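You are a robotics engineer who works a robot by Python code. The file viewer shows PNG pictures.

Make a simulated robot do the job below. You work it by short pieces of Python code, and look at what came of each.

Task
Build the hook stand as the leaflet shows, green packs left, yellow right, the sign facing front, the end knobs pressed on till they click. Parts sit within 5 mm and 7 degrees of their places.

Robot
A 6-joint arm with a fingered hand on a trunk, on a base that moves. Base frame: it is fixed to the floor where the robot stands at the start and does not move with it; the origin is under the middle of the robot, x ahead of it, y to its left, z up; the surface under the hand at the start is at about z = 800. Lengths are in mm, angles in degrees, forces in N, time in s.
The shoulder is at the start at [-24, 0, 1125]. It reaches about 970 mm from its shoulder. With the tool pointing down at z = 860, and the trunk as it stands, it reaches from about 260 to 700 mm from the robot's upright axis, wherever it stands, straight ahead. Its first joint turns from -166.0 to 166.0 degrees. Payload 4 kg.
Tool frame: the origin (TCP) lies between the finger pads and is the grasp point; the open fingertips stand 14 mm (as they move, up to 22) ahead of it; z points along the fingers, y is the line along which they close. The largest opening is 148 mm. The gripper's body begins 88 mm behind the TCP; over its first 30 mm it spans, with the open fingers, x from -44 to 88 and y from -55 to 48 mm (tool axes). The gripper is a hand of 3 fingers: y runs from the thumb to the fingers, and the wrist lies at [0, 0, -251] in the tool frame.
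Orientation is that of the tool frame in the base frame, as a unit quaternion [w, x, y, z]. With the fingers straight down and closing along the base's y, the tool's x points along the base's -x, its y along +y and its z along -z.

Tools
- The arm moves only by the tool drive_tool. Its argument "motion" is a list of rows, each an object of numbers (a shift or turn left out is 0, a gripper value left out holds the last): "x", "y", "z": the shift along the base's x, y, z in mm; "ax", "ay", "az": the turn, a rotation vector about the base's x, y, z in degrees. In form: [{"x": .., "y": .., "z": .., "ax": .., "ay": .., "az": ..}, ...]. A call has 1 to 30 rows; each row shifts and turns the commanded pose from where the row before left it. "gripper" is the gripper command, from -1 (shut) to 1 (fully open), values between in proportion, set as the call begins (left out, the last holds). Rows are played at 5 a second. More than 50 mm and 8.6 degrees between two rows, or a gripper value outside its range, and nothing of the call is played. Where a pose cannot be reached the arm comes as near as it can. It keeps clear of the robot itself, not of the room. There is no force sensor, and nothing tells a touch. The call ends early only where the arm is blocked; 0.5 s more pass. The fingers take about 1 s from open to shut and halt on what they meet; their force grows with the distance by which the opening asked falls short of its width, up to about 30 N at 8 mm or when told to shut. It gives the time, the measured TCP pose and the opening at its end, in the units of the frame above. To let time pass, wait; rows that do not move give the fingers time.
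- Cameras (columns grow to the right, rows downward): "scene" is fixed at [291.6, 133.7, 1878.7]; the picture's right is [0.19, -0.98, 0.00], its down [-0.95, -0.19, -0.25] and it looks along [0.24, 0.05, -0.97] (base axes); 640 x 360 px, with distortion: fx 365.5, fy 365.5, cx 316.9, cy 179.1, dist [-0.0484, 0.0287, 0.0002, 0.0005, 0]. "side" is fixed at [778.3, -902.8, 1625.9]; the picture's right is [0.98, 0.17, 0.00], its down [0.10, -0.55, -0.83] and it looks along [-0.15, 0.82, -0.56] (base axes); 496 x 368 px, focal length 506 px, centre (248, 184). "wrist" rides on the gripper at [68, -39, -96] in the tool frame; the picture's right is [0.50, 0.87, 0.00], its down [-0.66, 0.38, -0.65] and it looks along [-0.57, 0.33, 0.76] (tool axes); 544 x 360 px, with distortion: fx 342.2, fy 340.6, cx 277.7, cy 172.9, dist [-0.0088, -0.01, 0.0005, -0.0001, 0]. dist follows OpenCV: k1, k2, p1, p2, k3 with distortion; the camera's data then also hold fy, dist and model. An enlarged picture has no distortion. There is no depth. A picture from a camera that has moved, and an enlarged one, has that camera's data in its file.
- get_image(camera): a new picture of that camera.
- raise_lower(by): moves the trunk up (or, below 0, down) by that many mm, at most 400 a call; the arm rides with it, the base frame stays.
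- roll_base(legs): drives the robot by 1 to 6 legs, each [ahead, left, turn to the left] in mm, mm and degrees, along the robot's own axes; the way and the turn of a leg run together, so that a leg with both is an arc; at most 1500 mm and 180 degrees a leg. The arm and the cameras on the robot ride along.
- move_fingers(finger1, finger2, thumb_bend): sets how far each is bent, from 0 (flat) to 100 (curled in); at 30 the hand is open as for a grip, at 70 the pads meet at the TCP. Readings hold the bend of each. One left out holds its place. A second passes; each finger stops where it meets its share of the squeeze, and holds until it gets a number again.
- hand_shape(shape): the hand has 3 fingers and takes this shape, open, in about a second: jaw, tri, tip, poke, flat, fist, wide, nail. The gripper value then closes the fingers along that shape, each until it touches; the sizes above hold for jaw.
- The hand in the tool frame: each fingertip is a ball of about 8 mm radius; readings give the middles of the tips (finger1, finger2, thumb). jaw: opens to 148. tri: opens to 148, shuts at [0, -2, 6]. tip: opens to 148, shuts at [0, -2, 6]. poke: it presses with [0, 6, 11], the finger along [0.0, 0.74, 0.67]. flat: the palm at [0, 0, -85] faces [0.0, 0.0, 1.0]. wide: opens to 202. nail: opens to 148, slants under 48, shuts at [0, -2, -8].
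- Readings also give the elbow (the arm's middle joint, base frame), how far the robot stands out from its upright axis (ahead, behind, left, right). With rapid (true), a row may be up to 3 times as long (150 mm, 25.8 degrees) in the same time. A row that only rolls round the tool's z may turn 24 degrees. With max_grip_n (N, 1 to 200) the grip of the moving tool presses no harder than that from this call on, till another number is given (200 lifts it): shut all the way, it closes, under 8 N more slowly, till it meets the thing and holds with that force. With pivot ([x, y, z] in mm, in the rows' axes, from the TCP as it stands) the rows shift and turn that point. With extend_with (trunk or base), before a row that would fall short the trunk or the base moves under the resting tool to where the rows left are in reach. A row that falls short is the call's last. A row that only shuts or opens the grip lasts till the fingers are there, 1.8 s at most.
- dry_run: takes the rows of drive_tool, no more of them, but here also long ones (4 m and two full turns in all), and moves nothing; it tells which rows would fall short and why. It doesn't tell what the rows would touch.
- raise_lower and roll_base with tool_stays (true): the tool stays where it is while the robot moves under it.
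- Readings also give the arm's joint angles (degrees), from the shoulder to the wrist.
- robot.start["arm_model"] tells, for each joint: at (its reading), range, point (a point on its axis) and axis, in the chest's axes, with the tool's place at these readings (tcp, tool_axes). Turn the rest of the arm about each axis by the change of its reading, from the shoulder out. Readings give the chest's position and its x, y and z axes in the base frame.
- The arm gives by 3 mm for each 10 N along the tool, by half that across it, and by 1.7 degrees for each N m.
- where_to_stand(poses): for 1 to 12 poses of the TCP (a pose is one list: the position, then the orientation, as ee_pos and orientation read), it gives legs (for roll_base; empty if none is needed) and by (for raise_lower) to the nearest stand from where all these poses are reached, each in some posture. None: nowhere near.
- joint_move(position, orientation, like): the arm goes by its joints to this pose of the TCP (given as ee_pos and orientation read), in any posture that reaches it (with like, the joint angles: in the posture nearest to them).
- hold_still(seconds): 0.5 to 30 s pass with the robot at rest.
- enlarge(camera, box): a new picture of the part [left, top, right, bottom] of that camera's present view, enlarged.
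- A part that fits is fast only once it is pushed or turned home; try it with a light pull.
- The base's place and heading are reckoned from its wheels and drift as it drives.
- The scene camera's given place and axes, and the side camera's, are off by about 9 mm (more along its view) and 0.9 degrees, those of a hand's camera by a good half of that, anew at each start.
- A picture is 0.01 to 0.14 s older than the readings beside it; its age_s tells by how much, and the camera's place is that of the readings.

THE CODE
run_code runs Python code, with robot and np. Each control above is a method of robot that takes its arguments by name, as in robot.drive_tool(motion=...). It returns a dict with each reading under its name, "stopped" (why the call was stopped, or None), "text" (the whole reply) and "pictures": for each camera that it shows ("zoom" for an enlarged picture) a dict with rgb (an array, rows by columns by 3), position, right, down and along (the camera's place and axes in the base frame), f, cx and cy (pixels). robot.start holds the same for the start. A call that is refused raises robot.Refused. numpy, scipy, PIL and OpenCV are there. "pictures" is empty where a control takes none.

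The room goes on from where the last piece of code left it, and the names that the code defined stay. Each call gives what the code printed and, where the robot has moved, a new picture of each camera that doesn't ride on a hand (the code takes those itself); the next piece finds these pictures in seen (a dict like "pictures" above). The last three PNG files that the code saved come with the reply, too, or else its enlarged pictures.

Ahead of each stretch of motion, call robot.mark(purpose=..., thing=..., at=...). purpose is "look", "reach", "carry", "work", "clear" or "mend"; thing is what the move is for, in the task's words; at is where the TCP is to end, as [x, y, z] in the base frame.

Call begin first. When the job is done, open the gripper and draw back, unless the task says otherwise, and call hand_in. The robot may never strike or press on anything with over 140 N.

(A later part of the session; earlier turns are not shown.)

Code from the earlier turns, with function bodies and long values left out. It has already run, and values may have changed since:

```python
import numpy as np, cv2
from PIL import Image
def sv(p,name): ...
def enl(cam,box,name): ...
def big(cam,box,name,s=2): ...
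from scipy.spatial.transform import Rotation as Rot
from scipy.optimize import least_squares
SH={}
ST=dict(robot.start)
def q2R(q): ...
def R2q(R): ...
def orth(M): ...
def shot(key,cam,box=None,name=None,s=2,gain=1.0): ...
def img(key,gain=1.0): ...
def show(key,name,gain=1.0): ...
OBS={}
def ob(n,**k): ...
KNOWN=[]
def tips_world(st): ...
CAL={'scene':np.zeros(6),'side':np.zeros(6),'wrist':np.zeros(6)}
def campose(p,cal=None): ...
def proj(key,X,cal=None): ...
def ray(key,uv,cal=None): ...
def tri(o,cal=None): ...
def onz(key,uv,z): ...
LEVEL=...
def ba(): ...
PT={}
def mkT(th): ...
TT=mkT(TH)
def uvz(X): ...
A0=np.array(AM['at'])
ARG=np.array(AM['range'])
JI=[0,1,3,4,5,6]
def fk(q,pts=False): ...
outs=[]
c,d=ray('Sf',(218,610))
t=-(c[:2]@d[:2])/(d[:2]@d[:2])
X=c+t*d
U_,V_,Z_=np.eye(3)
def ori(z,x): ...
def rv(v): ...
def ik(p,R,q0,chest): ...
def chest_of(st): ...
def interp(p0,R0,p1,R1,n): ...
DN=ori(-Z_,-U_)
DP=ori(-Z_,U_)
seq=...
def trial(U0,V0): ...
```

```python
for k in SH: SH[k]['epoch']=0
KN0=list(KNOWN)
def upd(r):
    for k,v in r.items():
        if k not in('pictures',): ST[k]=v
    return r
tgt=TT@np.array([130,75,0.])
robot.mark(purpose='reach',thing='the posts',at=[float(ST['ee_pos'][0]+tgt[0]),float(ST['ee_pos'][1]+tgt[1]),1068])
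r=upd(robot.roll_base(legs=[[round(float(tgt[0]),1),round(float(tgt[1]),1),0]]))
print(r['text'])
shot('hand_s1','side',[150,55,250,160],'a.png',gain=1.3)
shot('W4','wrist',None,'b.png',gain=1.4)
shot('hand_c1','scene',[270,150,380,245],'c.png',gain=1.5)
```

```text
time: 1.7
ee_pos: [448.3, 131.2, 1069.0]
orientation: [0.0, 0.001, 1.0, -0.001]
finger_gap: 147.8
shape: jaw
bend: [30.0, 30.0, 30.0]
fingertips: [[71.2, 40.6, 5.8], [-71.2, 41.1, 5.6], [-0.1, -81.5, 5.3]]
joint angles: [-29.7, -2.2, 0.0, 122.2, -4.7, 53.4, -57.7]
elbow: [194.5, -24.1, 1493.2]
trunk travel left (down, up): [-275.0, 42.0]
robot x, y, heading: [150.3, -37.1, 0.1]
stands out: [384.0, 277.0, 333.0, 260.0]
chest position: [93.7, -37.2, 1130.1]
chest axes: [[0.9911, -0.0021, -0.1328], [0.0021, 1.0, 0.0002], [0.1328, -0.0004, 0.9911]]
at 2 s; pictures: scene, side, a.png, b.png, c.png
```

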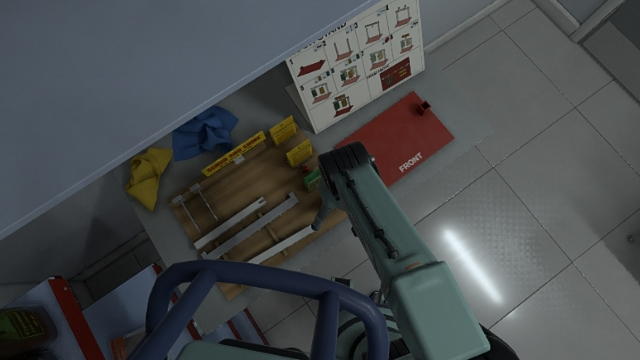

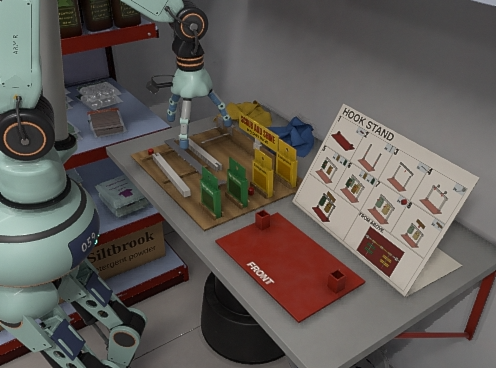

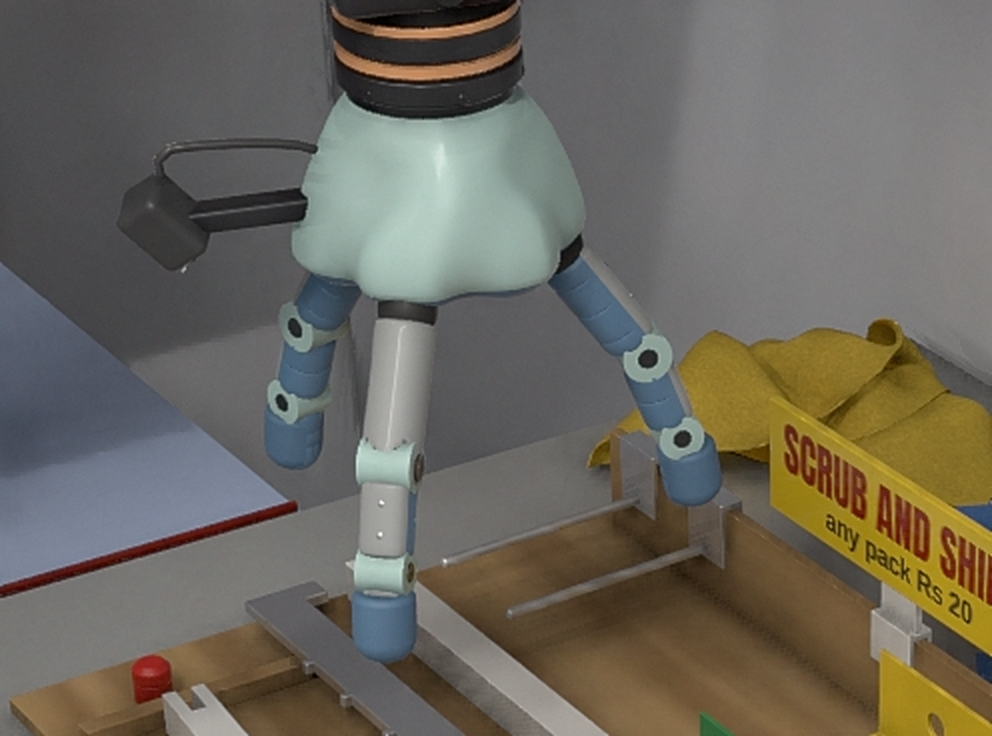

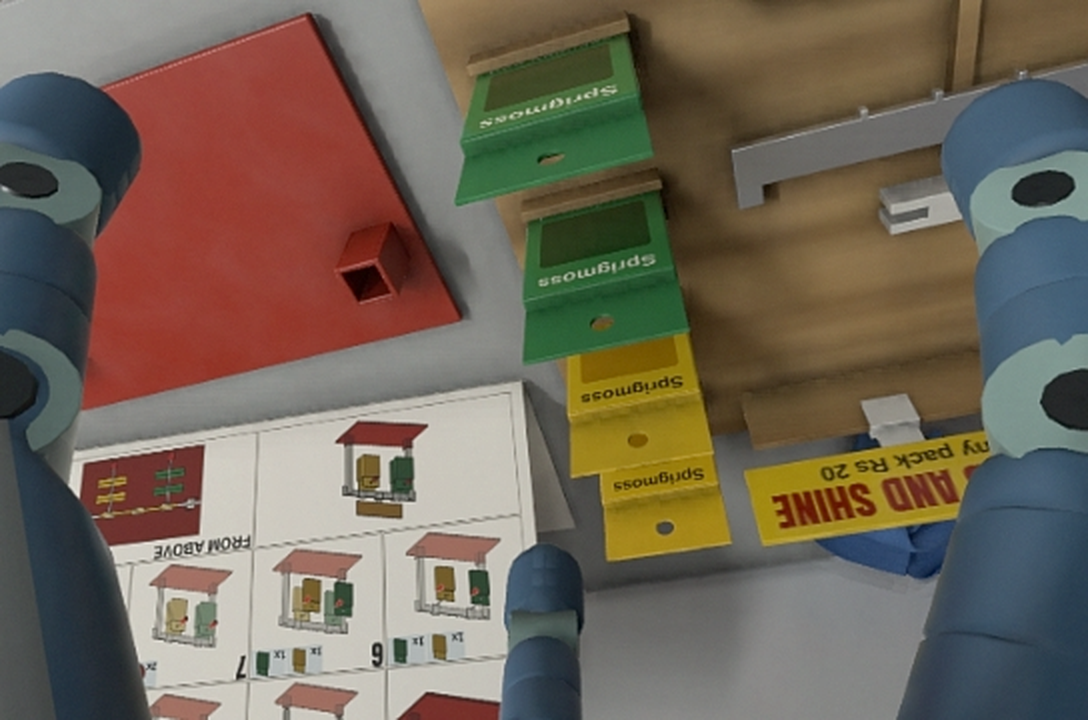

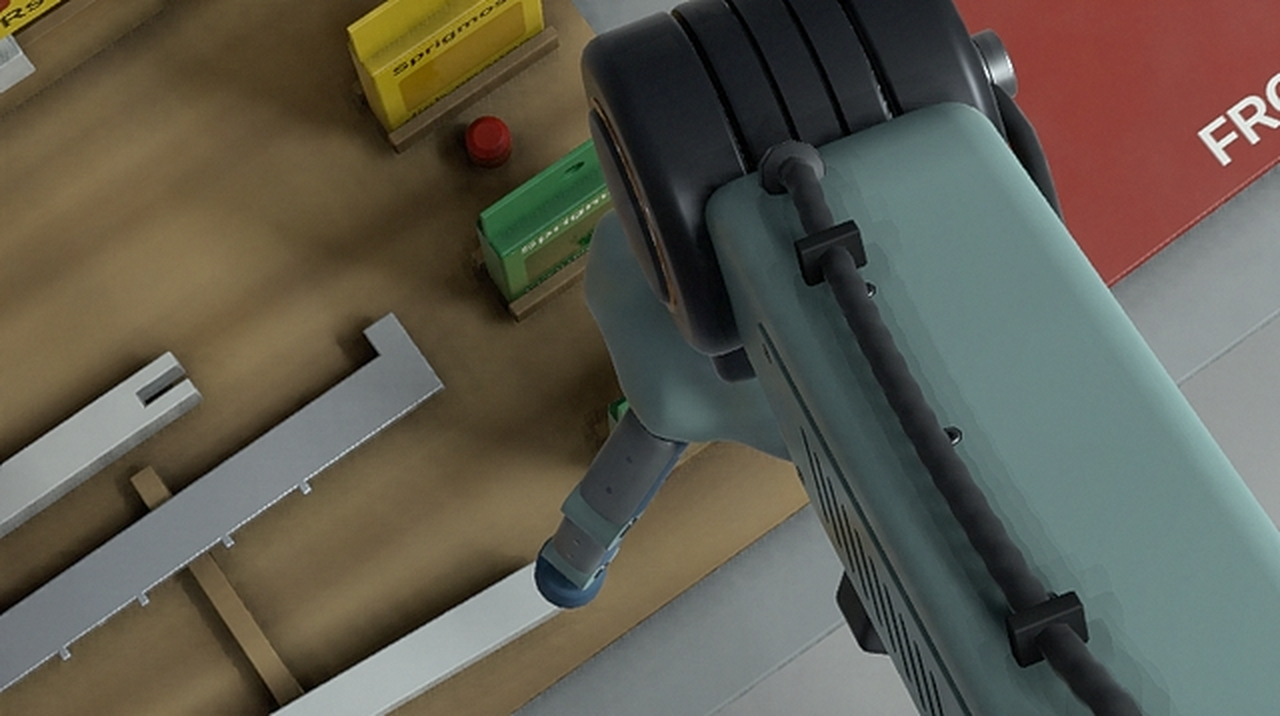

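```python
shot('W5','wrist',[135,0,385,190],'a.png',gain=1.4)
shot('W6','wrist',[335,20,525,145],'b.png',gain=1.4)
shot('W7','wrist',[250,170,490,300],'c.png',gain=1.4)
```

```text
at 2 s; pictures: a.png, b.png, c.png
```

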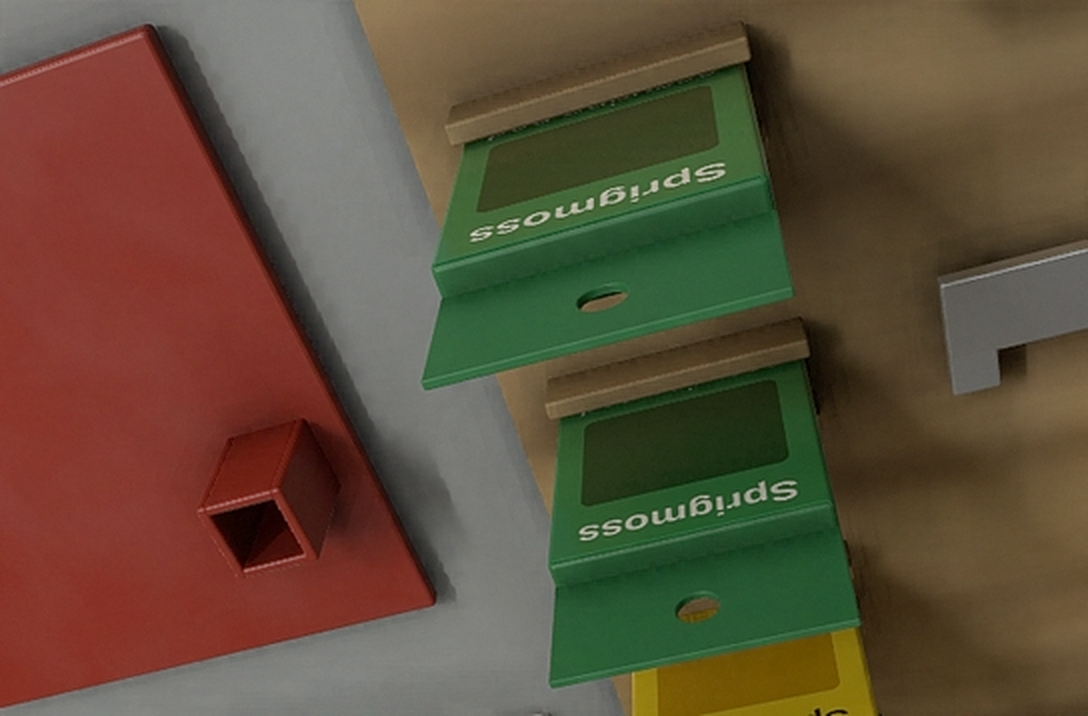

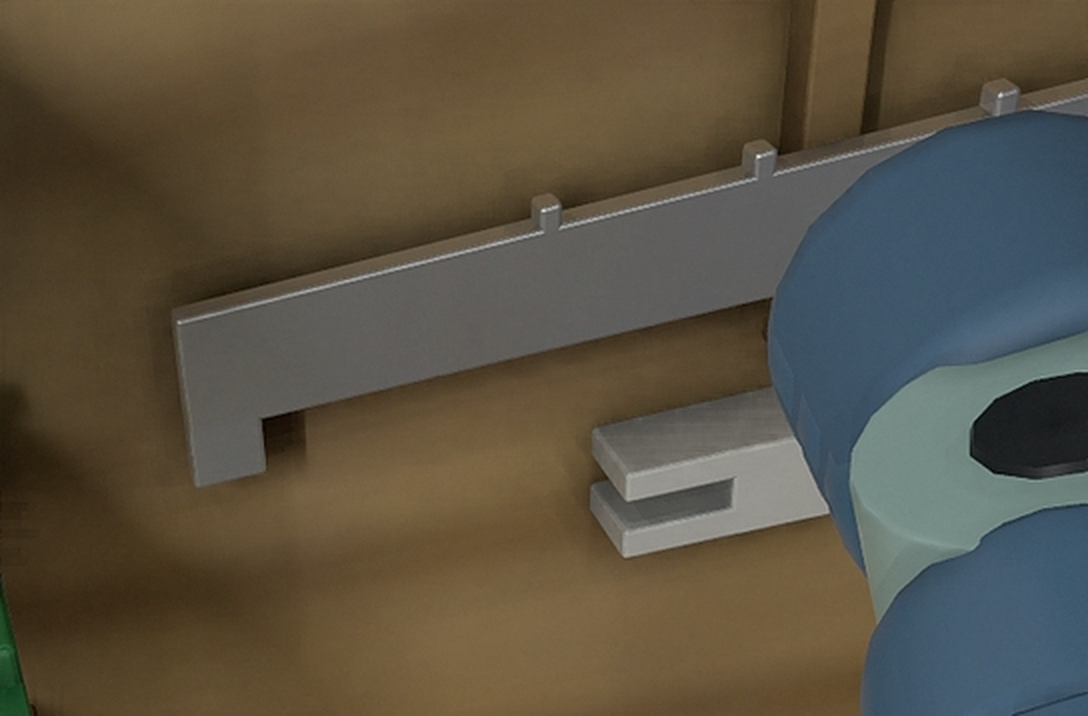

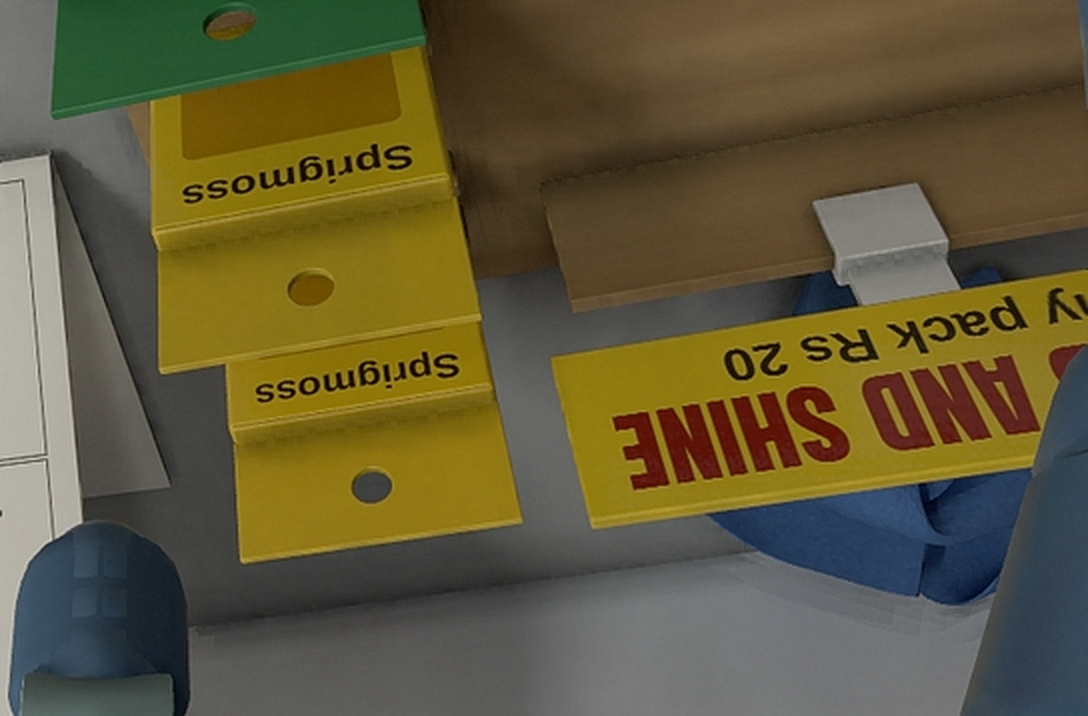

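```python
ob('bFL',W5=(147,33)); ob('bBL',W5=(434,604)); ob('sLFL',W5=(279,490)); ob('sLFR',W5=(200,510)); ob('sLBR',W5=(242,577)); ob('sLBL',W5=(318,558))
ob('G1TL',W5=(792,291)); ob('G1TR',W5=(422,386)); ob('G1h',W5=(602,297)); ob('G2TL',W5=(859,625)); ob('G2TR',W5=(550,685)); ob('G2h',W5=(698,607))
ob('barRF',W6=(178,323),hand_c1=(443,387)); ob('barRB',W6=(196,488),hand_c1=(390,312)); ob('barRB2',W6=(266,471),hand_c1=(363,330)); ob('pB_sB',W6=(624,558),hand_c1=(170,351)); ob('pB_sF',W6=(627,476)); ob('pB_slB',W6=(732,509))
ob('Y1TL',W7=(481,318)); ob('Y1TR',W7=(160,371)); ob('Y1h',W7=(311,287)); ob('Y2TL',W7=(521,520)); ob('Y2TR',W7=(241,560)); ob('Y2h',W7=(371,485)); ob('sgBR',W7=(552,359)); ob('sgTR',W7=(591,521))
ob('leafBL',W7=(50,155))
# drop the coarse socket picks of the scene camera, use the sharp ones
for n,uv in (('sLBL',(467,291)),('sLBR',(686,137)),('sLFR',(858,353)),('sLFL',(637,513))):
    OBS[n].pop('C4'); OBS[n]['sockL']=uv
KNOWN=[(k,uv,X,s,0) for k,uv,X,s in KN0]
tw=tips_world(ST)
KNOWN+=[('hand_s1',(293,443),tw[0],2.0,1),('hand_s1',(692,478),tw[1],2.0,1),('hand_s1',(385,631),tw[2],2.0,1),('hand_c1',(570,573),tw[0],1.5,1)]
CAL['e0']=np.zeros(3); CAL['pose']={}
def pkey(p): return tuple(np.round(p['position'],1))
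def campose(p,cal=None):
    cal=CAL if cal is None else cal
    if 'R' not in p: p['R']=orth(np.array([p['right'],p['down'],p['along']]).T)
    R=p['R']; d=cal[p['cam']]
    if p['cam']=='wrist' and pkey(p) in cal['pose']: d=d+cal['pose'][pkey(p)]
    c=np.array(p['position'])+R@d[:3]; R=R@Rot.from_rotvec(np.radians(d[3:])).as_matrix()
    if p['cam']=='wrist' and p.get('epoch',1)==0:
        E=mkT(np.radians(cal['e0'][2])); c=E@c+np.r_[cal['e0'][:2],0]; R=E@R
    return c,R
def camray(key,uv):
    p=SH[key]; u,v=np.array(uv,float)/p['s']
    x,y=(u-p['cx'])/p['f'],(v-p['cy'])/p.get('fy',p['f'])
    if 'dist' in p: x,y=cv2.undistortPoints(np.array([[[x,y]]],float),np.eye(3),np.array(p['dist'],float))[0,0]
    d=np.array([x,y,1.]); return d/np.linalg.norm(d)
def sig(key,X):
    p=SH[key]; return max(0.15,1.6*np.linalg.norm(X-p['position'])/(p['f']*p['s']))
def tri(o,cal=None):
    w={k:1. for k in o}
    for it in range(2):
        A=np.zeros((3,3)); b=np.zeros(3)
        for k,uv in o.items():
            c,d=ray(k,uv,cal); M=w[k]*(np.eye(3)-np.outer(d,d)); A+=M; b+=M@c
        X=np.linalg.solve(A,b); w={k:sig(k,X)**-2 for k in o}
    return X,np.array([np.linalg.norm(np.cross(X-ray(k,uv,cal)[0],ray(k,uv,cal)[1])) for k,uv in o.items()])
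PSIG=np.array([.3,.3,.3,.08,.08,.08])
def ba(verbose=True):
    names=[n for n in OBS if len(OBS[n])>1]; keys=sorted({k for n in names for k in OBS[n]}|{k[0] for k in KNOWN})
    pk=sorted({pkey(SH[k]) for k in keys if SH[k]['cam']=='wrist'})
    pi=[];ki=[];D=[];W=[]
    for i,n in enumerate(names):
        X,_=tri(OBS[n])
        for k,uv in OBS[n].items(): pi.append(i); ki.append(keys.index(k)); D.append(camray(k,uv)); W.append(1/sig(k,X))
    pi,ki,D,W=map(np.array,(pi,ki,D,W)); KD=[camray(k[0],k[1]) for k in KNOWN]
    def unpack(x): return {'scene':x[:6],'side':x[6:12],'wrist':x[12:18],'e0':x[18:21],'pose':{k:x[21+6*i:27+6*i] for i,k in enumerate(pk)}}
    def res(x):
        cal=unpack(x); cp=[campose(SH[k],cal) for k in keys]; C=np.array([a for a,b in cp]); RR=np.array([b for a,b in cp])
        d=np.einsum('nij,nj->ni',RR[ki],D); M=np.eye(3)-d[:,:,None]*d[:,None,:]; Mw=M*(W**2)[:,None,None]
        A=np.zeros((len(names),3,3)); b=np.zeros((len(names),3)); np.add.at(A,pi,Mw); np.add.at(b,pi,np.einsum('nij,nj->ni',Mw,C[ki]))
        X=np.linalg.solve(A,b[...,None])[...,0]
        r=[(np.einsum('nij,nj->ni',M,X[pi]-C[ki])*W[:,None]).ravel()]
        E=mkT(np.radians(cal['e0'][2]))
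        for (k,uv,Y,s,ep),dd in zip(KNOWN,KD):
            if ep==0: Y=E@Y+np.r_[cal['e0'][:2],0]
            j=keys.index(k); r.append(np.cross(Y-C[j],RR[j]@dd)/s)
        for L in LEVEL:
            z=np.array([X[names.index(n),2] for n in L if n in names]); r.append((z-z.mean())/0.4)
        r+=[x[:12]/np.array([6,6,12,.6,.6,.6]*2),x[12:18]/np.array([4,4,4,.35,.35,.35]),x[18:21]/np.array([3,3,.3]),x[21:]/np.tile(PSIG,len(pk))]
        return np.concatenate(r)
    x0=np.concatenate([CAL['scene'],CAL['side'],CAL['wrist'],CAL['e0']]+[CAL['pose'].get(k,np.zeros(6)) for k in pk])
    s=least_squares(res,x0,loss='soft_l1',f_scale=1.5); CAL.update(unpack(s.x))
    if verbose:
        print({k:v for k,v in CAL.items() if k!='pose'},s.cost,len(s.fun)); print('sd',np.sqrt(np.diag(np.linalg.inv(s.jac.T@s.jac)))[:21]); print(np.array(list(CAL['pose'].values())))
    for n in names: PT[n]=tri(OBS[n])[0]
ba()
for n in OBS:
    X,e=tri(OBS[n]); print(n,uvz(X),e.max().round(1),end=' | ')
```

```text
{'scene': array([ 0.89,  2.38, 16.06, -0.57, -1.39,  0.78]), 'side': array([-0.95, -2.69, 24.1 ,  0.14, -0.74, -0.57]), 'wrist': array([ 2.93, -6.69, -0.52, -0.06, -0.39, -0.52]), 'e0': array([ 3.9 , -0.32, -0.07])} 104.74392585688346 631
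sd [2.22 2.53 5.65 0.16 0.14 0.22 4.21 2.02 8.55 0.08 0.19 0.15 1.16 0.99 1.38 0.12 0.18 0.19 1.18 1.11 0.12]
[[ 0.04 -0.2   0.56  0.02 -0.01 -0.02]
 [-0.03  0.16 -0.57 -0.02 -0.01 -0.  ]]
bFL [349.46 381.41 811.65] 1.2 | bFR [659.88 383.96 813.45] 0.4 | bBR [658.66 577.59 812.96] 0.2 | bBL [347.33 575.03 812.54] 0.6 | sLFL [357.83 493.7  853.44] 1.5 | sLFR [383.69 493.97 853.68] 2.1 | sLBR [383.85 520.56 852.4 ] 1.5 | sLBL [358.27 520.55 852.03] 0.8 | sRFL [623.41 496.54 850.64] 1.2 | sRFR [648.43 497.06 852.43] 0.2 | sRBR [648.71 522.49 851.57] 0.1 | sRBL [623.34 522.27 849.14] 0.5 | pA_pF [159.79 401.24 842.39] 0.2 | pA_pB [161.47 419.73 842.38] 0.4 | pA_slB [-52.83 434.57 839.98] 0.4 | pA_sB [-71.98 442.78 838.68] 0.0 | pA_sF [-73.23 424.37 839.39] 0.1 | pB_pB [-146.91  572.48  830.42] 0.2 | pB_pF [-146.59  553.59  830.92] 0.1 | pB_sB [ 87.58 569.38 831.29] 0.5 | pB_sF [ 86.88 551.78 830.33] 0.8 | pB_slB [ 68.15 563.68 830.88] 0.5 | barLF [-146.61  501.44  827.02] 0.0 | barLB [-146.83  537.21  826.63] 0.1 | barRF [165.39 497.75 827.58] 0.5 | barRB [165.86 533.29 826.61] 0.6 | barRB2 [152.89 533.69 826.29] 0.8 | h1tip [-113.74  587.81  835.32] 0.4 | h2tip [-55.06 587.36 835.02] 0.4 | h2FL [-68.3  692.36 864.33] 0.3 | h2FR [-39.87 692.66 863.53] 0.2 | h2BR [-40.09 703.5  863.57] 0.6 | h2BL [-68.54 703.35 864.23] 0.3 | h1FL [-127.16  693.3   864.06] 0.2 | h1FR [-98.91 693.91 862.54] 0.1 | h1BR [-99.08 704.59 862.78] 0.3 | h1BL [-127.73  704.13  863.87] 0.3 | h2botR [-39.8  692.71 831.46] 0.4 | h2botL [-68.94 693.17 831.23] 0.4 | h2root [-54.11 691.79 836.61] 0.8 | sgTR [190.51 693.87 931.52] 0.5 | sgTL [ -4.96 695.83 931.  ] 0.1 | sgBR [190.3  693.19 879.28] 0.2 | sgBL [ -4.83 695.5  879.02] 0.2 | G1TL [205.32 435.91 934.16] 1.3 | G1TR [279.33 435.2  934.38] 1.4 | G1h [242.7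  434.27 918.19] 1.8 | G2TL [206.06 519.33 933.87] 0.8 | G2TR [280.04 518.25 934.17] 0.7 | G2h [243.33 517.55 918.04] 1.3 | Y1TL [207.05 602.42 933.96] 0.6 | Y1TR [280.88 601.5  934.27] 0.5 | Y1h [243.94 601.02 917.82] 0.6 | Y2TL [207.88 685.43 933.82] 0.7 | Y2TR [281.79 684.74 934.09] 0.4 | Y2h [244.92 683.93 917.98] 0.4 | trFR [295.36 381.42 810.77] 0.7 | k1top [-117.14  439.19  831.  ] 0.1 | k2top [236.44 568.37 831.01] 0.3 | leafBL [327.68 642.32 807.75] 1.0 |
at 2 s; pictures: none, as the robot has not moved
```

```python
def resid():
    by={}
    for n in OBS:
        if len(OBS[n])<2: continue
        for k,uv in OBS[n].items(): by.setdefault(k,[]).append((n,np.array(uv)-proj(k,PT[n])))
    for k in by:
        e=np.array([b for a,b in by[k]]); print(k,'f',SH[k]['f'],'mean',e.mean(0),'sd',e.std(0),[(a,b.round(0).tolist()) for a,b in by[k] if np.linalg.norm(b)>4])
resid()
for k,uv,X,s,ep in KNOWN:
    if ep==0: X=mkT(np.radians(CAL['e0'][2]))@X+np.r_[CAL['e0'][:2],0]
    print(k,np.array(uv)-proj(k,X))
```

```text
S4 f 1431.1 mean [ 0.11 -0.17] sd [1.45 1.44] [('sLFR', [4.0, -3.0])]
C4 f 1127.0 mean [-0.22 -0.83] sd [0.36 1.02] []
W1 f 674.2 mean [-0.37 -0.19] sd [1.06 1.51] []
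W5 f 638.6 mean [ 0.46 -0.14] sd [1.12 1.  ] []
sockL f 5611.0 mean [0.39 0.17] sd [0.7 0.8] []
S1 f 2507.5 mean [ 0.15 -0.24] sd [0.82 0.61] []
W2 f 710.2 mean [ 0.13 -0.07] sd [0.75 0.32] []
hand_c f 1368.6 mean [-1.06  0.07] sd [0. 0.] []
C2 f 1897.4 mean [ 0.09 -0.08] sd [0.2  0.57] []
C1 f 2092.0 mean [-0.06 -0.01] sd [0.72 0.89] []
W6 f 960.6 mean [-0.98 -0.1 ] sd [1.31 1.01] []
hand_c1 f 1374.6 mean [-0.47 -0.09] sd [0.8  0.87] []
C3 f 1186.6 mean [-0.14 -0.23] sd [1.65 1.19] [('G1h', [4.0, -2.0])]
S2 f 2507.5 mean [-0.24  0.13] sd [1.19 0.91] []
W3 f 732.4 mean [ 0.49 -0.08] sd [0.79 0.95] []
S3 f 2507.5 mean [-0.13 -0.04] sd [0.59 0.67] []
W7 f 770.5 mean [-0.12 -0.12] sd [0.33 0.88] []
w0z f 934.8 mean [-0.1  -0.23] sd [0.28 0.19] []
hand_s [-0.95 -0.98]
hand_c [-0.95  2.03]
hand_s [ 1.54 -0.38]
hand_c [2.89 0.74]
hand_s [-0.2   0.06]
hand_c [7.74 2.28]
hand_s1 [ 4.14 -0.47]
hand_s1 [ 2.63 -0.9 ]
hand_s1 [ 3.16 -0.43]
hand_c1 [-5.03 -0.67]
at 2 s; pictures: none, as the robot has not moved
```

```python
from scipy.interpolate import CubicSpline
def meas(): return np.array(ST['ee_pos'],float),q2R(ST['orientation'])
def measT():
    p,R=meas(); return p@TT,TT.T@R
CMD=list(measT())   # commanded pose, table axes
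def rvec(Ra,Rb): return np.degrees(Rot.from_matrix(Rb@Ra.T).as_rotvec())
def dense(wps,blend=0,start=None):
    P=[CMD[0] if start is None else start[0]];RR=[CMD[1] if start is None else start[1]]
    for p,R in wps:
        p=np.array(p,float); R=RR[-1] if R is None else R
        n=max(2,int(max(np.linalg.norm(p-P[-1])/2,np.linalg.norm(rvec(RR[-1],R))/0.35)))
        for a,b in interp(P[-1],RR[-1],p,R,n): P.append(a); RR.append(b)
    P=np.array(P); Q=Rot.from_matrix(np.array(RR)).as_quat()
    for i in range(1,len(Q)):
        if Q[i]@Q[i-1]<0: Q[i]*=-1
    if blend:
        h=int(blend/2); P2=P.copy(); Q2=Q.copy()
        for i in range(len(P)):
            k=min(h,i,len(P)-1-i); P2[i]=P[i-k:i+k+1].mean(0); Q2[i]=Q[i-k:i+k+1].mean(0)
        P,Q=P2,Q2
    return P,Rot.from_quat(Q)
def sample(P,RR,v=45,w=8.0,ease=True,vend=None):
    ds=np.maximum(np.linalg.norm(np.diff(P,axis=0),axis=1)/v,np.degrees((RR[1:]*RR[:-1].inv()).magnitude())/w); s=np.r_[0,np.cumsum(ds+1e-9)]; L=s[-1]
    if ease and L>1.2:
        a=[0.45]; b=[0.6,0.25] if vend is None else list(vend)
        m=max(1,int(np.ceil(L-sum(a)-sum(b)))); st=np.array(a+[1.]*m+b); st*=L/st.sum()
    else:
        m=max(1,int(np.ceil(L-1e-6))); st=np.full(m,L/m)
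    ss=np.clip(np.cumsum(st),0,L); from scipy.spatial.transform import Slerp
    sl=Slerp(s,RR); return [(np.array([np.interp(x,s,P[:,k]) for k in range(3)]),sl(x).as_matrix()) for x in ss]
def torows(poses,start=None):
    p0,R0=CMD if start is None else start; rows=[]
    for p,R in poses:
        d=TT@(p-p0); w=TT@rvec(R0,R); rows.append(dict(zip(('x','y','z','ax','ay','az'),[round(float(t),3) for t in np.r_[d,w]]))); p0,R0=p,R
    return rows
def check(poses,verbose=False):
    ch=chest_of(ST); q=np.array(ST['joint angles']); Q=[];E=[];EL=[]
    for p,R in poses:
        q,e=ik(TT@p,TT@R,q,ch); Q.append(q); E.append(e); P=fk(q,True)[2]; EL.append(np.r_[uvz(ch[1]@P[2]+ch[0]),uvz(ch[1]@P[4]+ch[0])])
        if verbose: print(p.round(0),q[JI].round(0),round(e,1),EL[-1].round(0))
    Q=np.array(Q); print('rows',len(poses),'ik err',round(max(E),1),'end q',Q[-1].round(0),'max dq',np.abs(np.diff(np.r_[[ST['joint angles']],Q],axis=0)).max(0).round(0),'min|q6|',np.abs(Q[:,5]).min().round(0))
    return Q
def report():
    p,R=measT(); print('t',ST['time'],'stopped',ST['stopped'],'TCP',p,'err',p-CMD[0],'rot err',rvec(CMD[1],R),'gap',ST['finger_gap'],'tips',ST['fingertips'],'q',ST['joint angles'])
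def play(poses,gap=None,force=None,rep=True):
    for i in range(0,len(poses),30):
        ps=poses[i:i+30]; kw={}
        if gap is not None and i==0: kw['gripper']=float(np.clip(gap/74.-1,-1,1))
        if force is not None and i==0: kw['max_grip_n']=force
        r=upd(robot.drive_tool(motion=torows(ps),**kw)); CMD[0],CMD[1]=ps[-1][0].copy(),ps[-1][1].copy()
        if r['stopped']: print('STOPPED',r['text']); break
    if rep: report()
    return r
def plan(wps,blend=0,**k): return sample(*dense(wps,blend),**k)
def dry(poses): print(robot.dry_run(motion=torows(poses[:30]))['text'])
def mark(purpose,thing,p): robot.mark(purpose=purpose,thing=thing,at=[round(float(t),1) for t in TT@np.array(p,float)])
def Pn(n): return uvz(PT[n])
dB=(Pn('pB_sB')+Pn('pB_sF')-Pn('pB_pB')-Pn('pB_pF'))/2; print(dB,np.degrees(np.arctan2(dB[1],dB[0])))
RB=rv((0,0,np.degrees(np.arctan2(dB[1],dB[0]))))@DP
ps=plan([((3,555.5,905),RB)]); check(ps); dry(ps)
```

```text
[233.97  -2.46   0.14] -0.6019216394497651
rows 19 ik err 0.0 end q [ -60.   34.    0.  102.  -10.   40. -158.] max dq [2. 2. 0. 2. 0. 1. 7.] min|q6| 40.0
every row is in reach
fingertips at the last pose, as now bent (base frame): [[408.0, 323.0, 899.0], [306.0, 422.0, 898.0], [443.0, 461.0, 898.0]]
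at 2 s; pictures: scene, side
```

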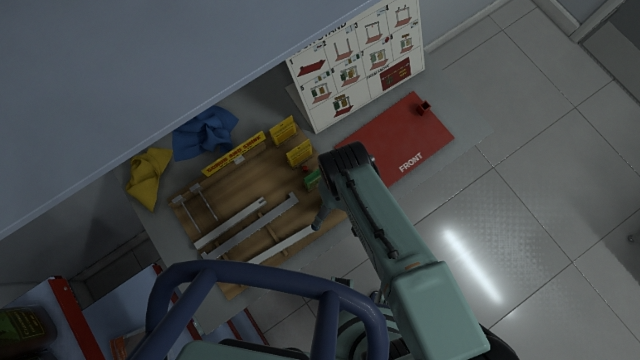

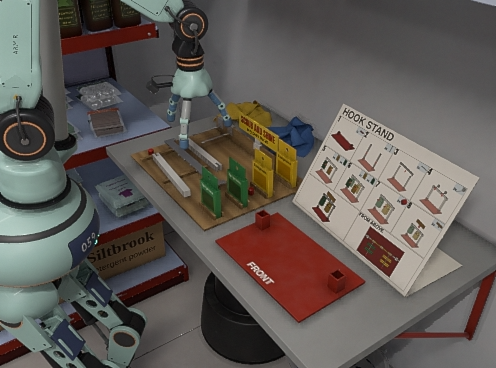

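```python
mark('reach','first post',(3,555.5,833))
play(ps,gap=52)
shot('W8','wrist',None,'a.png',gain=1.4)
shot('hs2','side',[140,85,240,190],'b.png',gain=1.3)
```

```text
t 6.0 stopped None TCP [  1.27 558.4  905.2 ] err [-1.73  2.9   0.2 ] rot err [-0.21 -0.08  0.15] gap 52.2 tips [[29.3, 16.6, 6.3], [-29.1, 16.9, 6.5], [0.3, -34.0, 6.1]] q [-59.9, 34.5, 0.0, 101.7, -10.3, 40.6, -158.6]
at 6 s; pictures: scene, side, a.png, b.png
```

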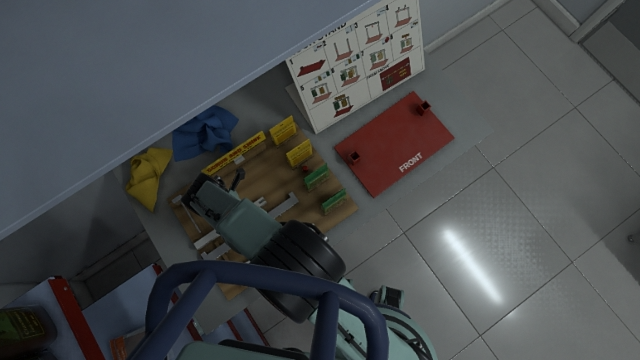

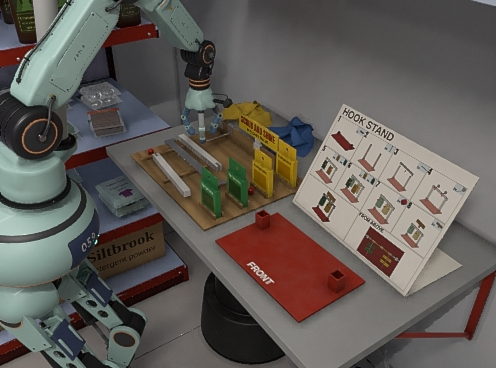

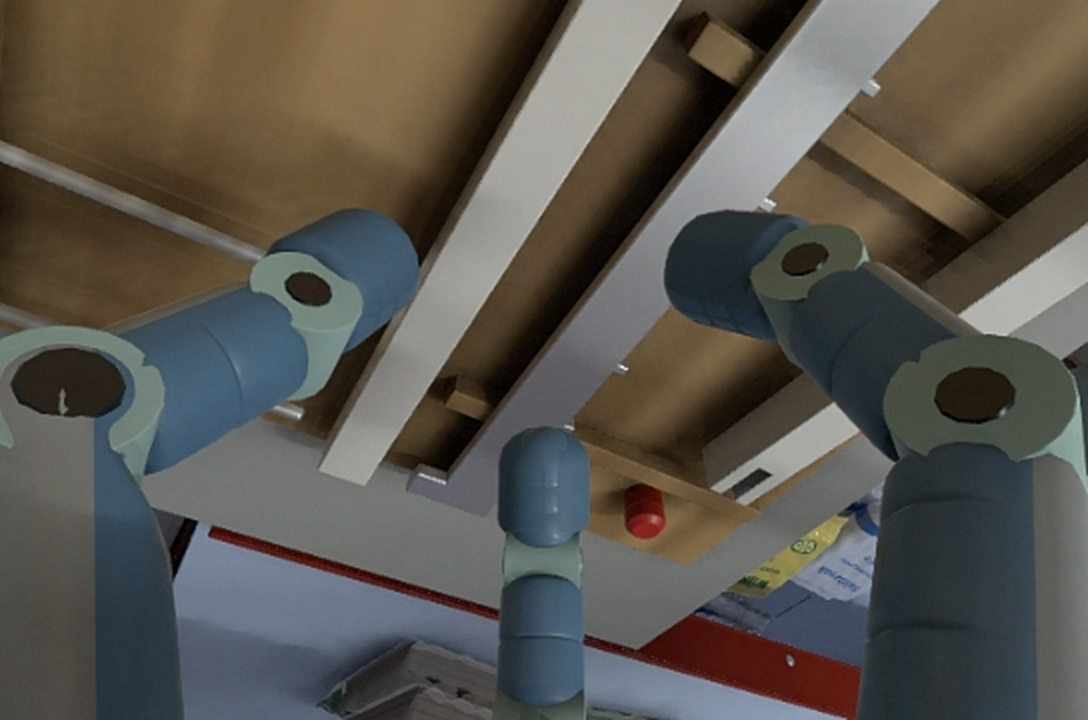

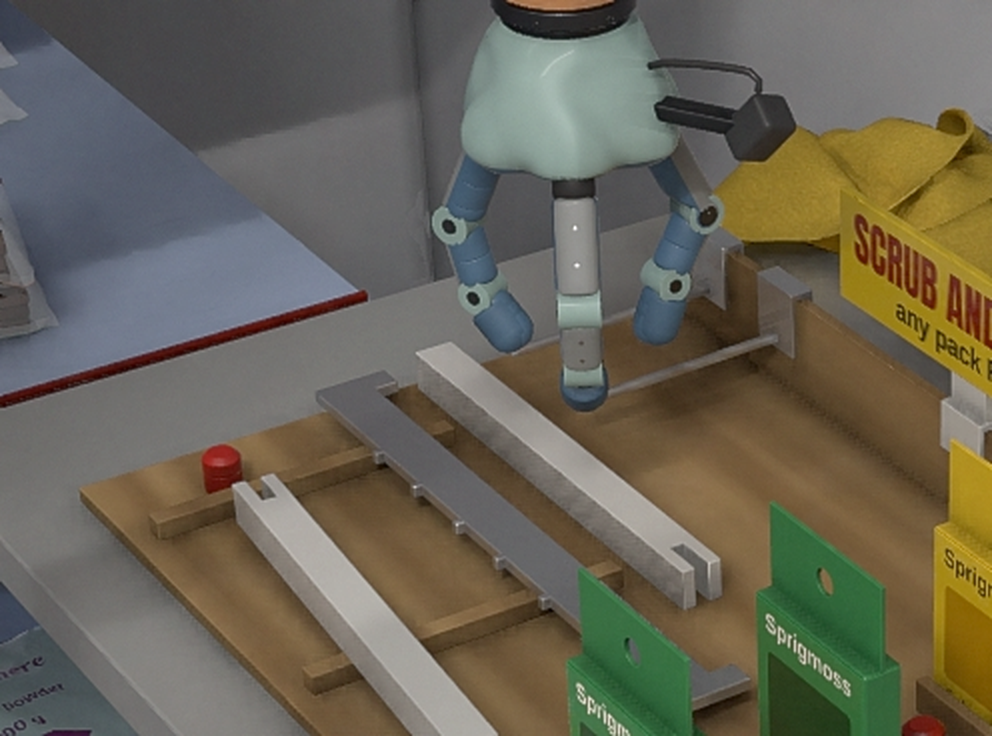

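```python
print(ST['text'])
shot('W9','wrist',[130,170,260,256],'a.png',gain=1.4)
shot('W10','wrist',[280,190,400,280],'b.png',gain=1.4)
shot('W11','wrist',[300,0,490,125],'c.png',gain=1.4)
for n in ('pB_pB','pB_pF','barLB','h1tip'): print(n,proj('W9',PT[n]))
for n in ('k1top','pA_sB','pA_sF','pA_slB'): print(n,proj('W10',PT[n]))
```

```text
time: 6.0
ee_pos: [386.0, 403.5, 905.2]
orientation: [0.002, 0.927, -0.375, 0.0]
finger_gap: 52.2
shape: jaw
bend: [56.0, 56.0, 56.0]
fingertips: [[29.3, 16.6, 6.3], [-29.1, 16.9, 6.5], [0.3, -34.0, 6.1]]
joint angles: [-59.9, 34.5, 0.0, 101.7, -10.3, 40.6, -158.6]
elbow: [281.8, 173.9, 1394.0]
joints allow a turn about the tool's z of: [330.0, -10.0]
trunk travel left (down, up): [-275.0, 42.0]
robot x, y, heading: [150.8, -37.2, 0.1]
stands out: [345.0, 278.0, 500.0, 260.0]
chest position: [93.4, -37.2, 1130.0]
chest axes: [[0.9912, -0.0021, -0.1322], [0.0021, 1.0, 0.0], [0.1322, -0.0003, 0.9912]]
pB_pB [269.97 535.66]
pB_pF [466.24 603.02]
barLB [636.25 621.9 ]
h1tip [194.32 299.83]
k1top [451.63 609.64]
pA_sB [709.91 428.57]
pA_sF [855.26 502.08]
pA_slB [920.18 354.92]
at 6 s; pictures: a.png, b.png, c.png
```

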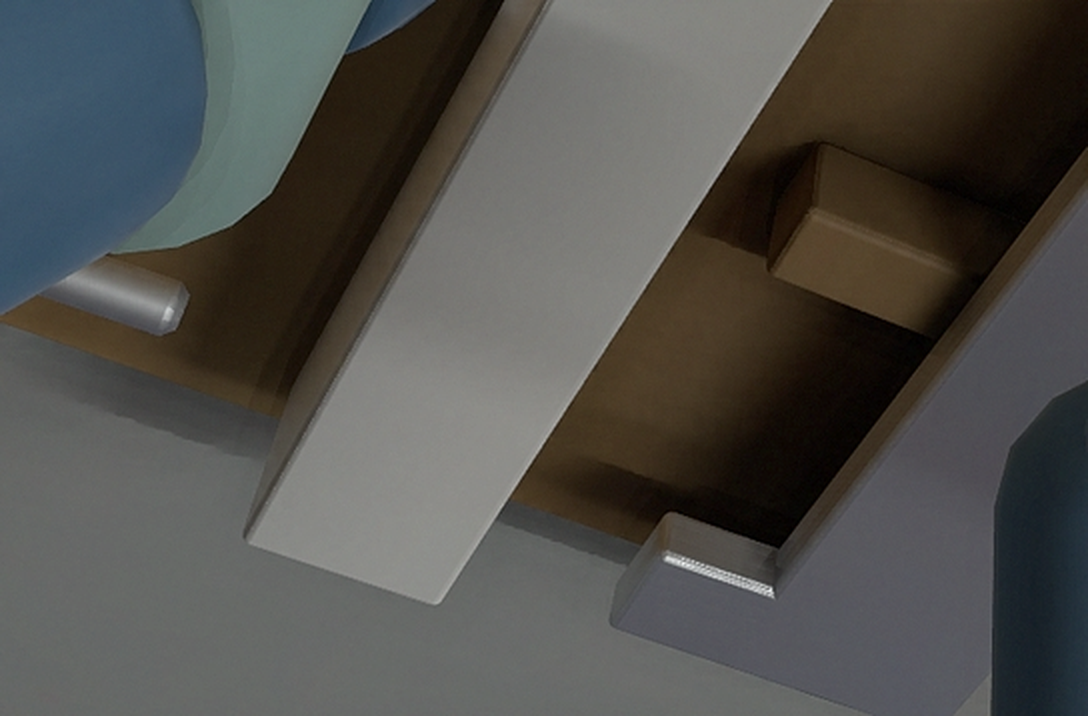

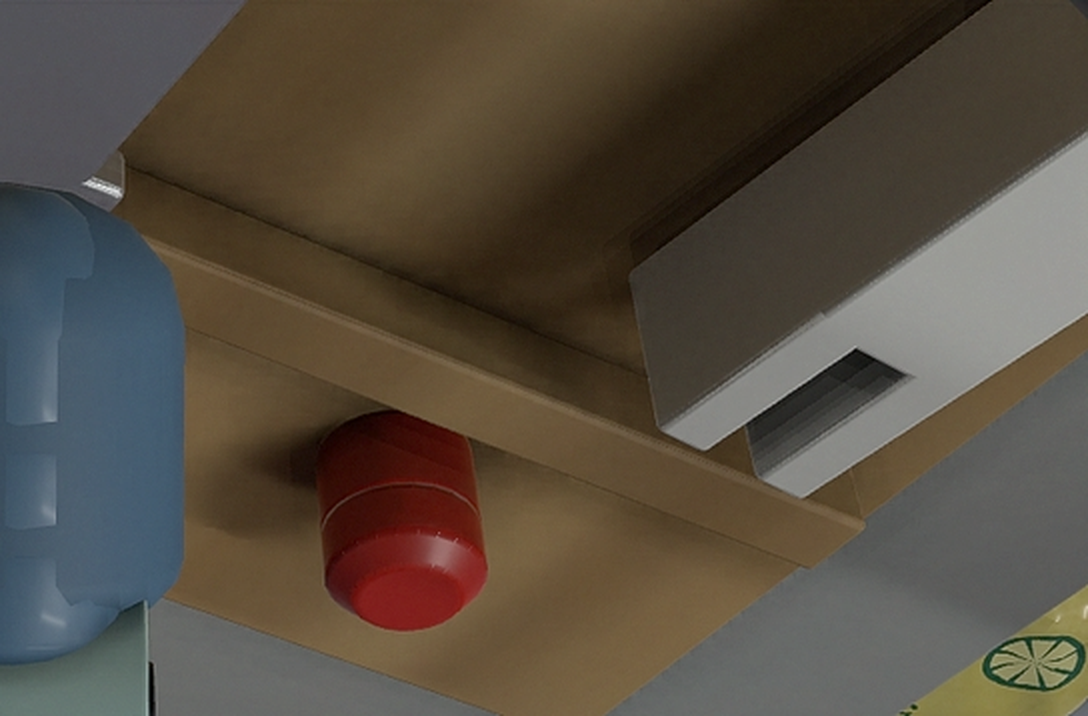

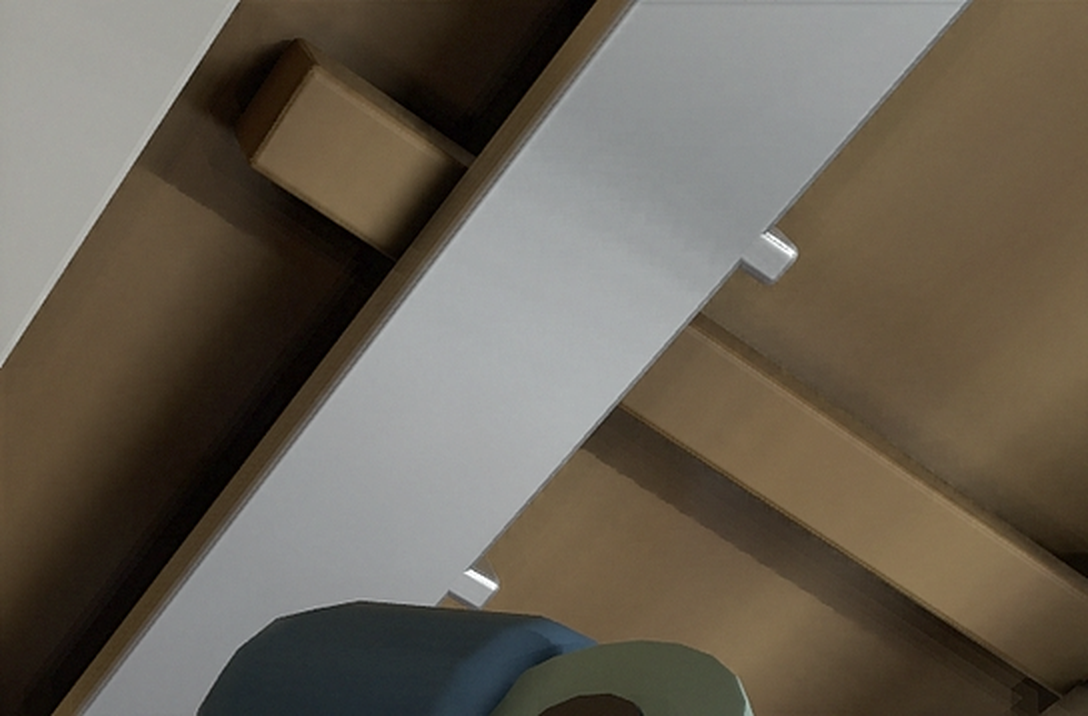

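```python
ob('pB_pB',W9=(246,542)); ob('pB_pF',W9=(440,605)); ob('barLB',W9=(611,625)); 
ob('pA_sB',W10=(658,429)); ob('pA_sF',W10=(802,498)); ob('pA_slB',W10=(857,348)); ob('k1top',W10=(406,598))
ob('nib5',W11=(786,268),W6=(760,152),hand_c1=(229,545)); ob('nib4',W11=(490,597),W6=(1000,96),hand_c1=(146,603),C2=(742,53))
ob('stkRB',W11=(315,66),C1=(1163,424),W2=(524,543)); ob('stkLB',W11=(250,162),C1=(1134,441),W2=(553,538))
ob('stk2RB',W9=(814,210),C2=(301,170)); ob('stk2LB',W9=(772,276),C2=(272,187))
LEVEL[2]+=['nib4','nib5']
tw=tips_world(ST)
KNOWN+=[('hs2',(511,330),tw[1],1.5,1),('hs2',(585,389),tw[0],1.5,1),('hs2',(656,324),tw[2],1.5,1),('W8',(543,468),tw[1],0.7,1)]
ba(); resid()
for k,uv,X,s,ep in KNOWN:
    if ep==0: X=mkT(np.radians(CAL['e0'][2]))@X+np.r_[CAL['e0'][:2],0]
    print(k,np.array(uv)-proj(k,X),end='; ')
for n in OBS:
    X,e=tri(OBS[n]); print(n,uvz(X),e.max().round(1),end=' | ')
```

```text
{'scene': array([ 1.13,  2.21,  6.07, -0.58, -1.46,  0.75]), 'side': array([-0.06, -1.  , 10.02,  0.15, -0.73, -0.64]), 'wrist': array([ 3.19, -7.39, -2.71, -0.09, -0.33, -0.49]), 'e0': array([ 1.97,  0.19, -0.03])} 122.19168157835307 723
sd [2.06 2.44 2.67 0.14 0.12 0.16 3.48 1.74 4.16 0.07 0.13 0.12 0.71 0.72 0.81 0.11 0.14 0.14 0.79 0.96 0.11]
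[[ 0.02 -0.18  0.99  0.01 -0.04 -0.04]
 [ 0.04  0.29 -0.39 -0.01  0.03  0.  ]
 [-0.05 -0.11 -0.13 -0.01 -0.01  0.02]]
S4 f 1431.1 mean [ 0.21 -0.26] sd [1.41 1.45] [('sLFR', [4.0, -3.0])]
C4 f 1127.0 mean [-0.23 -0.74] sd [0.39 1.1 ] []
W1 f 674.2 mean [-0.42 -0.2 ] sd [1.07 1.51] []
W5 f 638.6 mean [ 0.37 -0.37] sd [1.08 1.04] []
sockL f 5611.0 mean [0.28 0.09] sd [0.69 0.79] []
S1 f 2507.5 mean [ 0.24 -0.31] sd [0.96 0.72] []
W2 f 710.2 mean [ 0.08 -0.08] sd [0.91 0.4 ] []
hand_c f 1368.6 mean [-1.14  0.03] sd [0. 0.] []
C2 f 1897.4 mean [-0.    0.09] sd [0.94 0.5 ] []
W10 f 1353.0 mean [-0.14 -0.26] sd [0.07 0.38] []
W9 f 1416.1 mean [0.1  0.07] sd [0.23 0.1 ] []
C1 f 2092.0 mean [ 0.04 -0.02] sd [0.67 0.93] []
W6 f 960.6 mean [-0.94  0.09] sd [1.85 0.99] [('nib4', [-5.0, 1.0])]
hand_c1 f 1374.6 mean [-0.57 -0.23] sd [0.97 0.68] []
C3 f 1186.6 mean [-0.12 -0.34] sd [1.67 1.18] [('G1h', [4.0, -2.0])]
S2 f 2507.5 mean [-0.26  0.15] sd [1.19 0.98] []
W3 f 732.4 mean [ 0.64 -0.03] sd [0.81 1.04] []
S3 f 2507.5 mean [-0.16  0.06] sd [0.59 0.68] []
W7 f 770.5 mean [-0.08  0.06] sd [0.33 0.91] []
w0z f 934.8 mean [ 0.   -0.43] sd [0.26 0.18] []
W11 f 961.2 mean [0.12 0.21] sd [0.29 0.76] []
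hand_s [-4.11 -0.67]; hand_c [-3.37  6.33]; hand_s [ 2.69 -0.03]; hand_c [ 1.68 -1.1 ]; hand_s [-3.01  2.5 ]; hand_c [11.12  4.32]; hand_s1 [ 0.06 -0.95]; hand_s1 [ 3.13 -1.45]; hand_s1 [0.04 1.28]; hand_c1 [-8.46  4.07]; hs2 [-5.45  1.58]; hs2 [-1.03  7.75]; hs2 [3.58 1.29]; W8 [2.18 5.37]; bFL [350.   381.01 808.14] 1.3 | bFR [664.18 383.99 809.87] 0.3 | bBR [662.82 580.05 809.53] 0.3 | bBL [347.71 577.14 809.13] 0.6 | sLFL [358.44 494.8  850.47] 1.4 | sLFR [384.61 495.08 850.73] 2.2 | sLBR [384.74 522.   849.45] 1.5 | sLBL [358.86 521.98 849.07] 0.9 | sRFL [627.2  497.9  847.67] 1.1 | sRFR [652.52 498.45 849.47] 0.2 | sRBR [652.79 524.2  848.63] 0.2 | sRBL [627.11 523.95 846.17] 0.4 | pA_pF [158.03 401.02 839.23] 0.2 | pA_pB [159.71 419.76 839.23] 0.4 | pA_slB [-57.71 435.06 835.84] 0.6 | pA_sB [-76.96 443.08 835.4 ] 0.2 | pA_sF [-78.14 424.45 835.85] 0.1 | pB_pB [-152.71  574.18  827.39] 0.4 | pB_pF [-152.4   555.13  827.59] 0.2 | pB_sB [ 84.64 571.29 828.17] 0.5 | pB_sF [ 83.92 553.48 827.16] 0.7 | pB_slB [ 64.95 565.52 827.74] 0.6 | barLF [-152.5   502.43  823.48] 0.1 | barLB [-152.42  538.32  823.51] 0.3 | barRF [163.48 498.68 824.51] 0.4 | barRB [163.95 534.8  823.33] 0.6 | barRB2 [150.81 535.2  823.01] 0.9 | h1tip [-119.24  589.92  831.99] 0.5 | h2tip [-59.79 589.48 831.76] 0.4 | h2FL [-73.26 695.79 861.56] 0.3 | h2FR [-44.45 696.09 860.77] 0.3 | h2BR [-44.68 707.07 860.82] 0.7 | h2BL [-73.51 706.91 861.47] 0.2 | h1FL [-132.9   696.74  861.19] 0.2 | h1FR [-104.27  697.36  859.68] 0.1 | h1BR [-104.44  708.18  859.93] 0.3 | h1BL [-133.48  707.71  861.01] 0.3 | h2botR [-44.41 696.18 828.26] 0.4 | h2botL [-73.92 696.57 828.13] 0.4 | h2root [-58.9  695.24 833.47] 0.9 | sgTR [188.89 697.32 929.81] 0.6 | sgTL [ -9.09 699.23 929.15] 0.1 | sgBR [188.62 696.62 876.96] 0.3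 | sgBL [ -9.   698.99 876.46] 0.2 | G1TL [204.11 436.06 932.24] 1.4 | G1TR [279.07 435.36 932.49] 1.4 | G1h [241.96 434.42 916.06] 1.8 | G2TL [204.79 520.56 932.02] 0.8 | G2TR [279.71 519.48 932.34] 0.7 | G2h [242.53 518.78 915.98] 1.4 | Y1TL [205.74 604.7  932.23] 0.7 | Y1TR [280.49 603.79 932.5 ] 0.5 | Y1h [243.07 603.32 915.83] 0.6 | Y2TL [206.52 688.74 932.18] 0.7 | Y2TR [281.35 688.08 932.38] 0.4 | Y2h [244.02 687.26 916.12] 0.3 | trFR [295.28 381.06 807.24] 0.8 | k1top [-122.86  439.66  826.55] 0.6 | k2top [235.47 570.35 827.85] 0.3 | leafBL [327.74 645.31 804.29] 0.9 | nib5 [ 62.09 495.77 822.98] 0.9 | nib4 [ 23.46 496.57 823.44] 0.6 | stkRB [ 53.5  541.12 816.55] 0.4 | stkLB [ 44.42 541.39 817.33] 0.3 | stk2RB [-95.22 542.77 817.29] 0.3 | stk2LB [-103.8   542.96  818.37] 0.1 |
at 6 s; pictures: none, as the robot has not moved
```

```python
def sync():
    p,R=measT(); CMD[0],CMD[1]=p,R
def grip(gap,force=None,n=1):
    return play([(CMD[0].copy(),CMD[1].copy())]*n,gap=gap,force=force)
sync()
RB=rv((0,0,-0.58))@DP
ps=plan([((1,557.3,825.8),RB)],v=30); check(ps)
play(ps)
shot('W12','wrist',None,'a.png',gain=1.4)
shot('hs3','side',[165,110,235,170],'b.png',gain=1.3)
```

```text
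rows 5 ik err 0.0 end q [ -59.   43.    0.  102.  -12.   32. -157.] max dq [0. 3. 0. 0. 1. 3. 1.] min|q6| 32.0
t 7.3 stopped None TCP [  4.02 555.08 825.6 ] err [ 3.02 -2.22 -0.2 ] rot err [-0.32 -0.13  0.13] gap 52.2 tips [[29.3, 16.6, 6.3], [-29.1, 16.9, 6.5], [0.3, -34.0, 6.1]] q [-58.7, 43.2, 0.0, 102.0, -12.6, 31.6, -156.8]
at 7 s; pictures: scene, side, a.png, b.png
```

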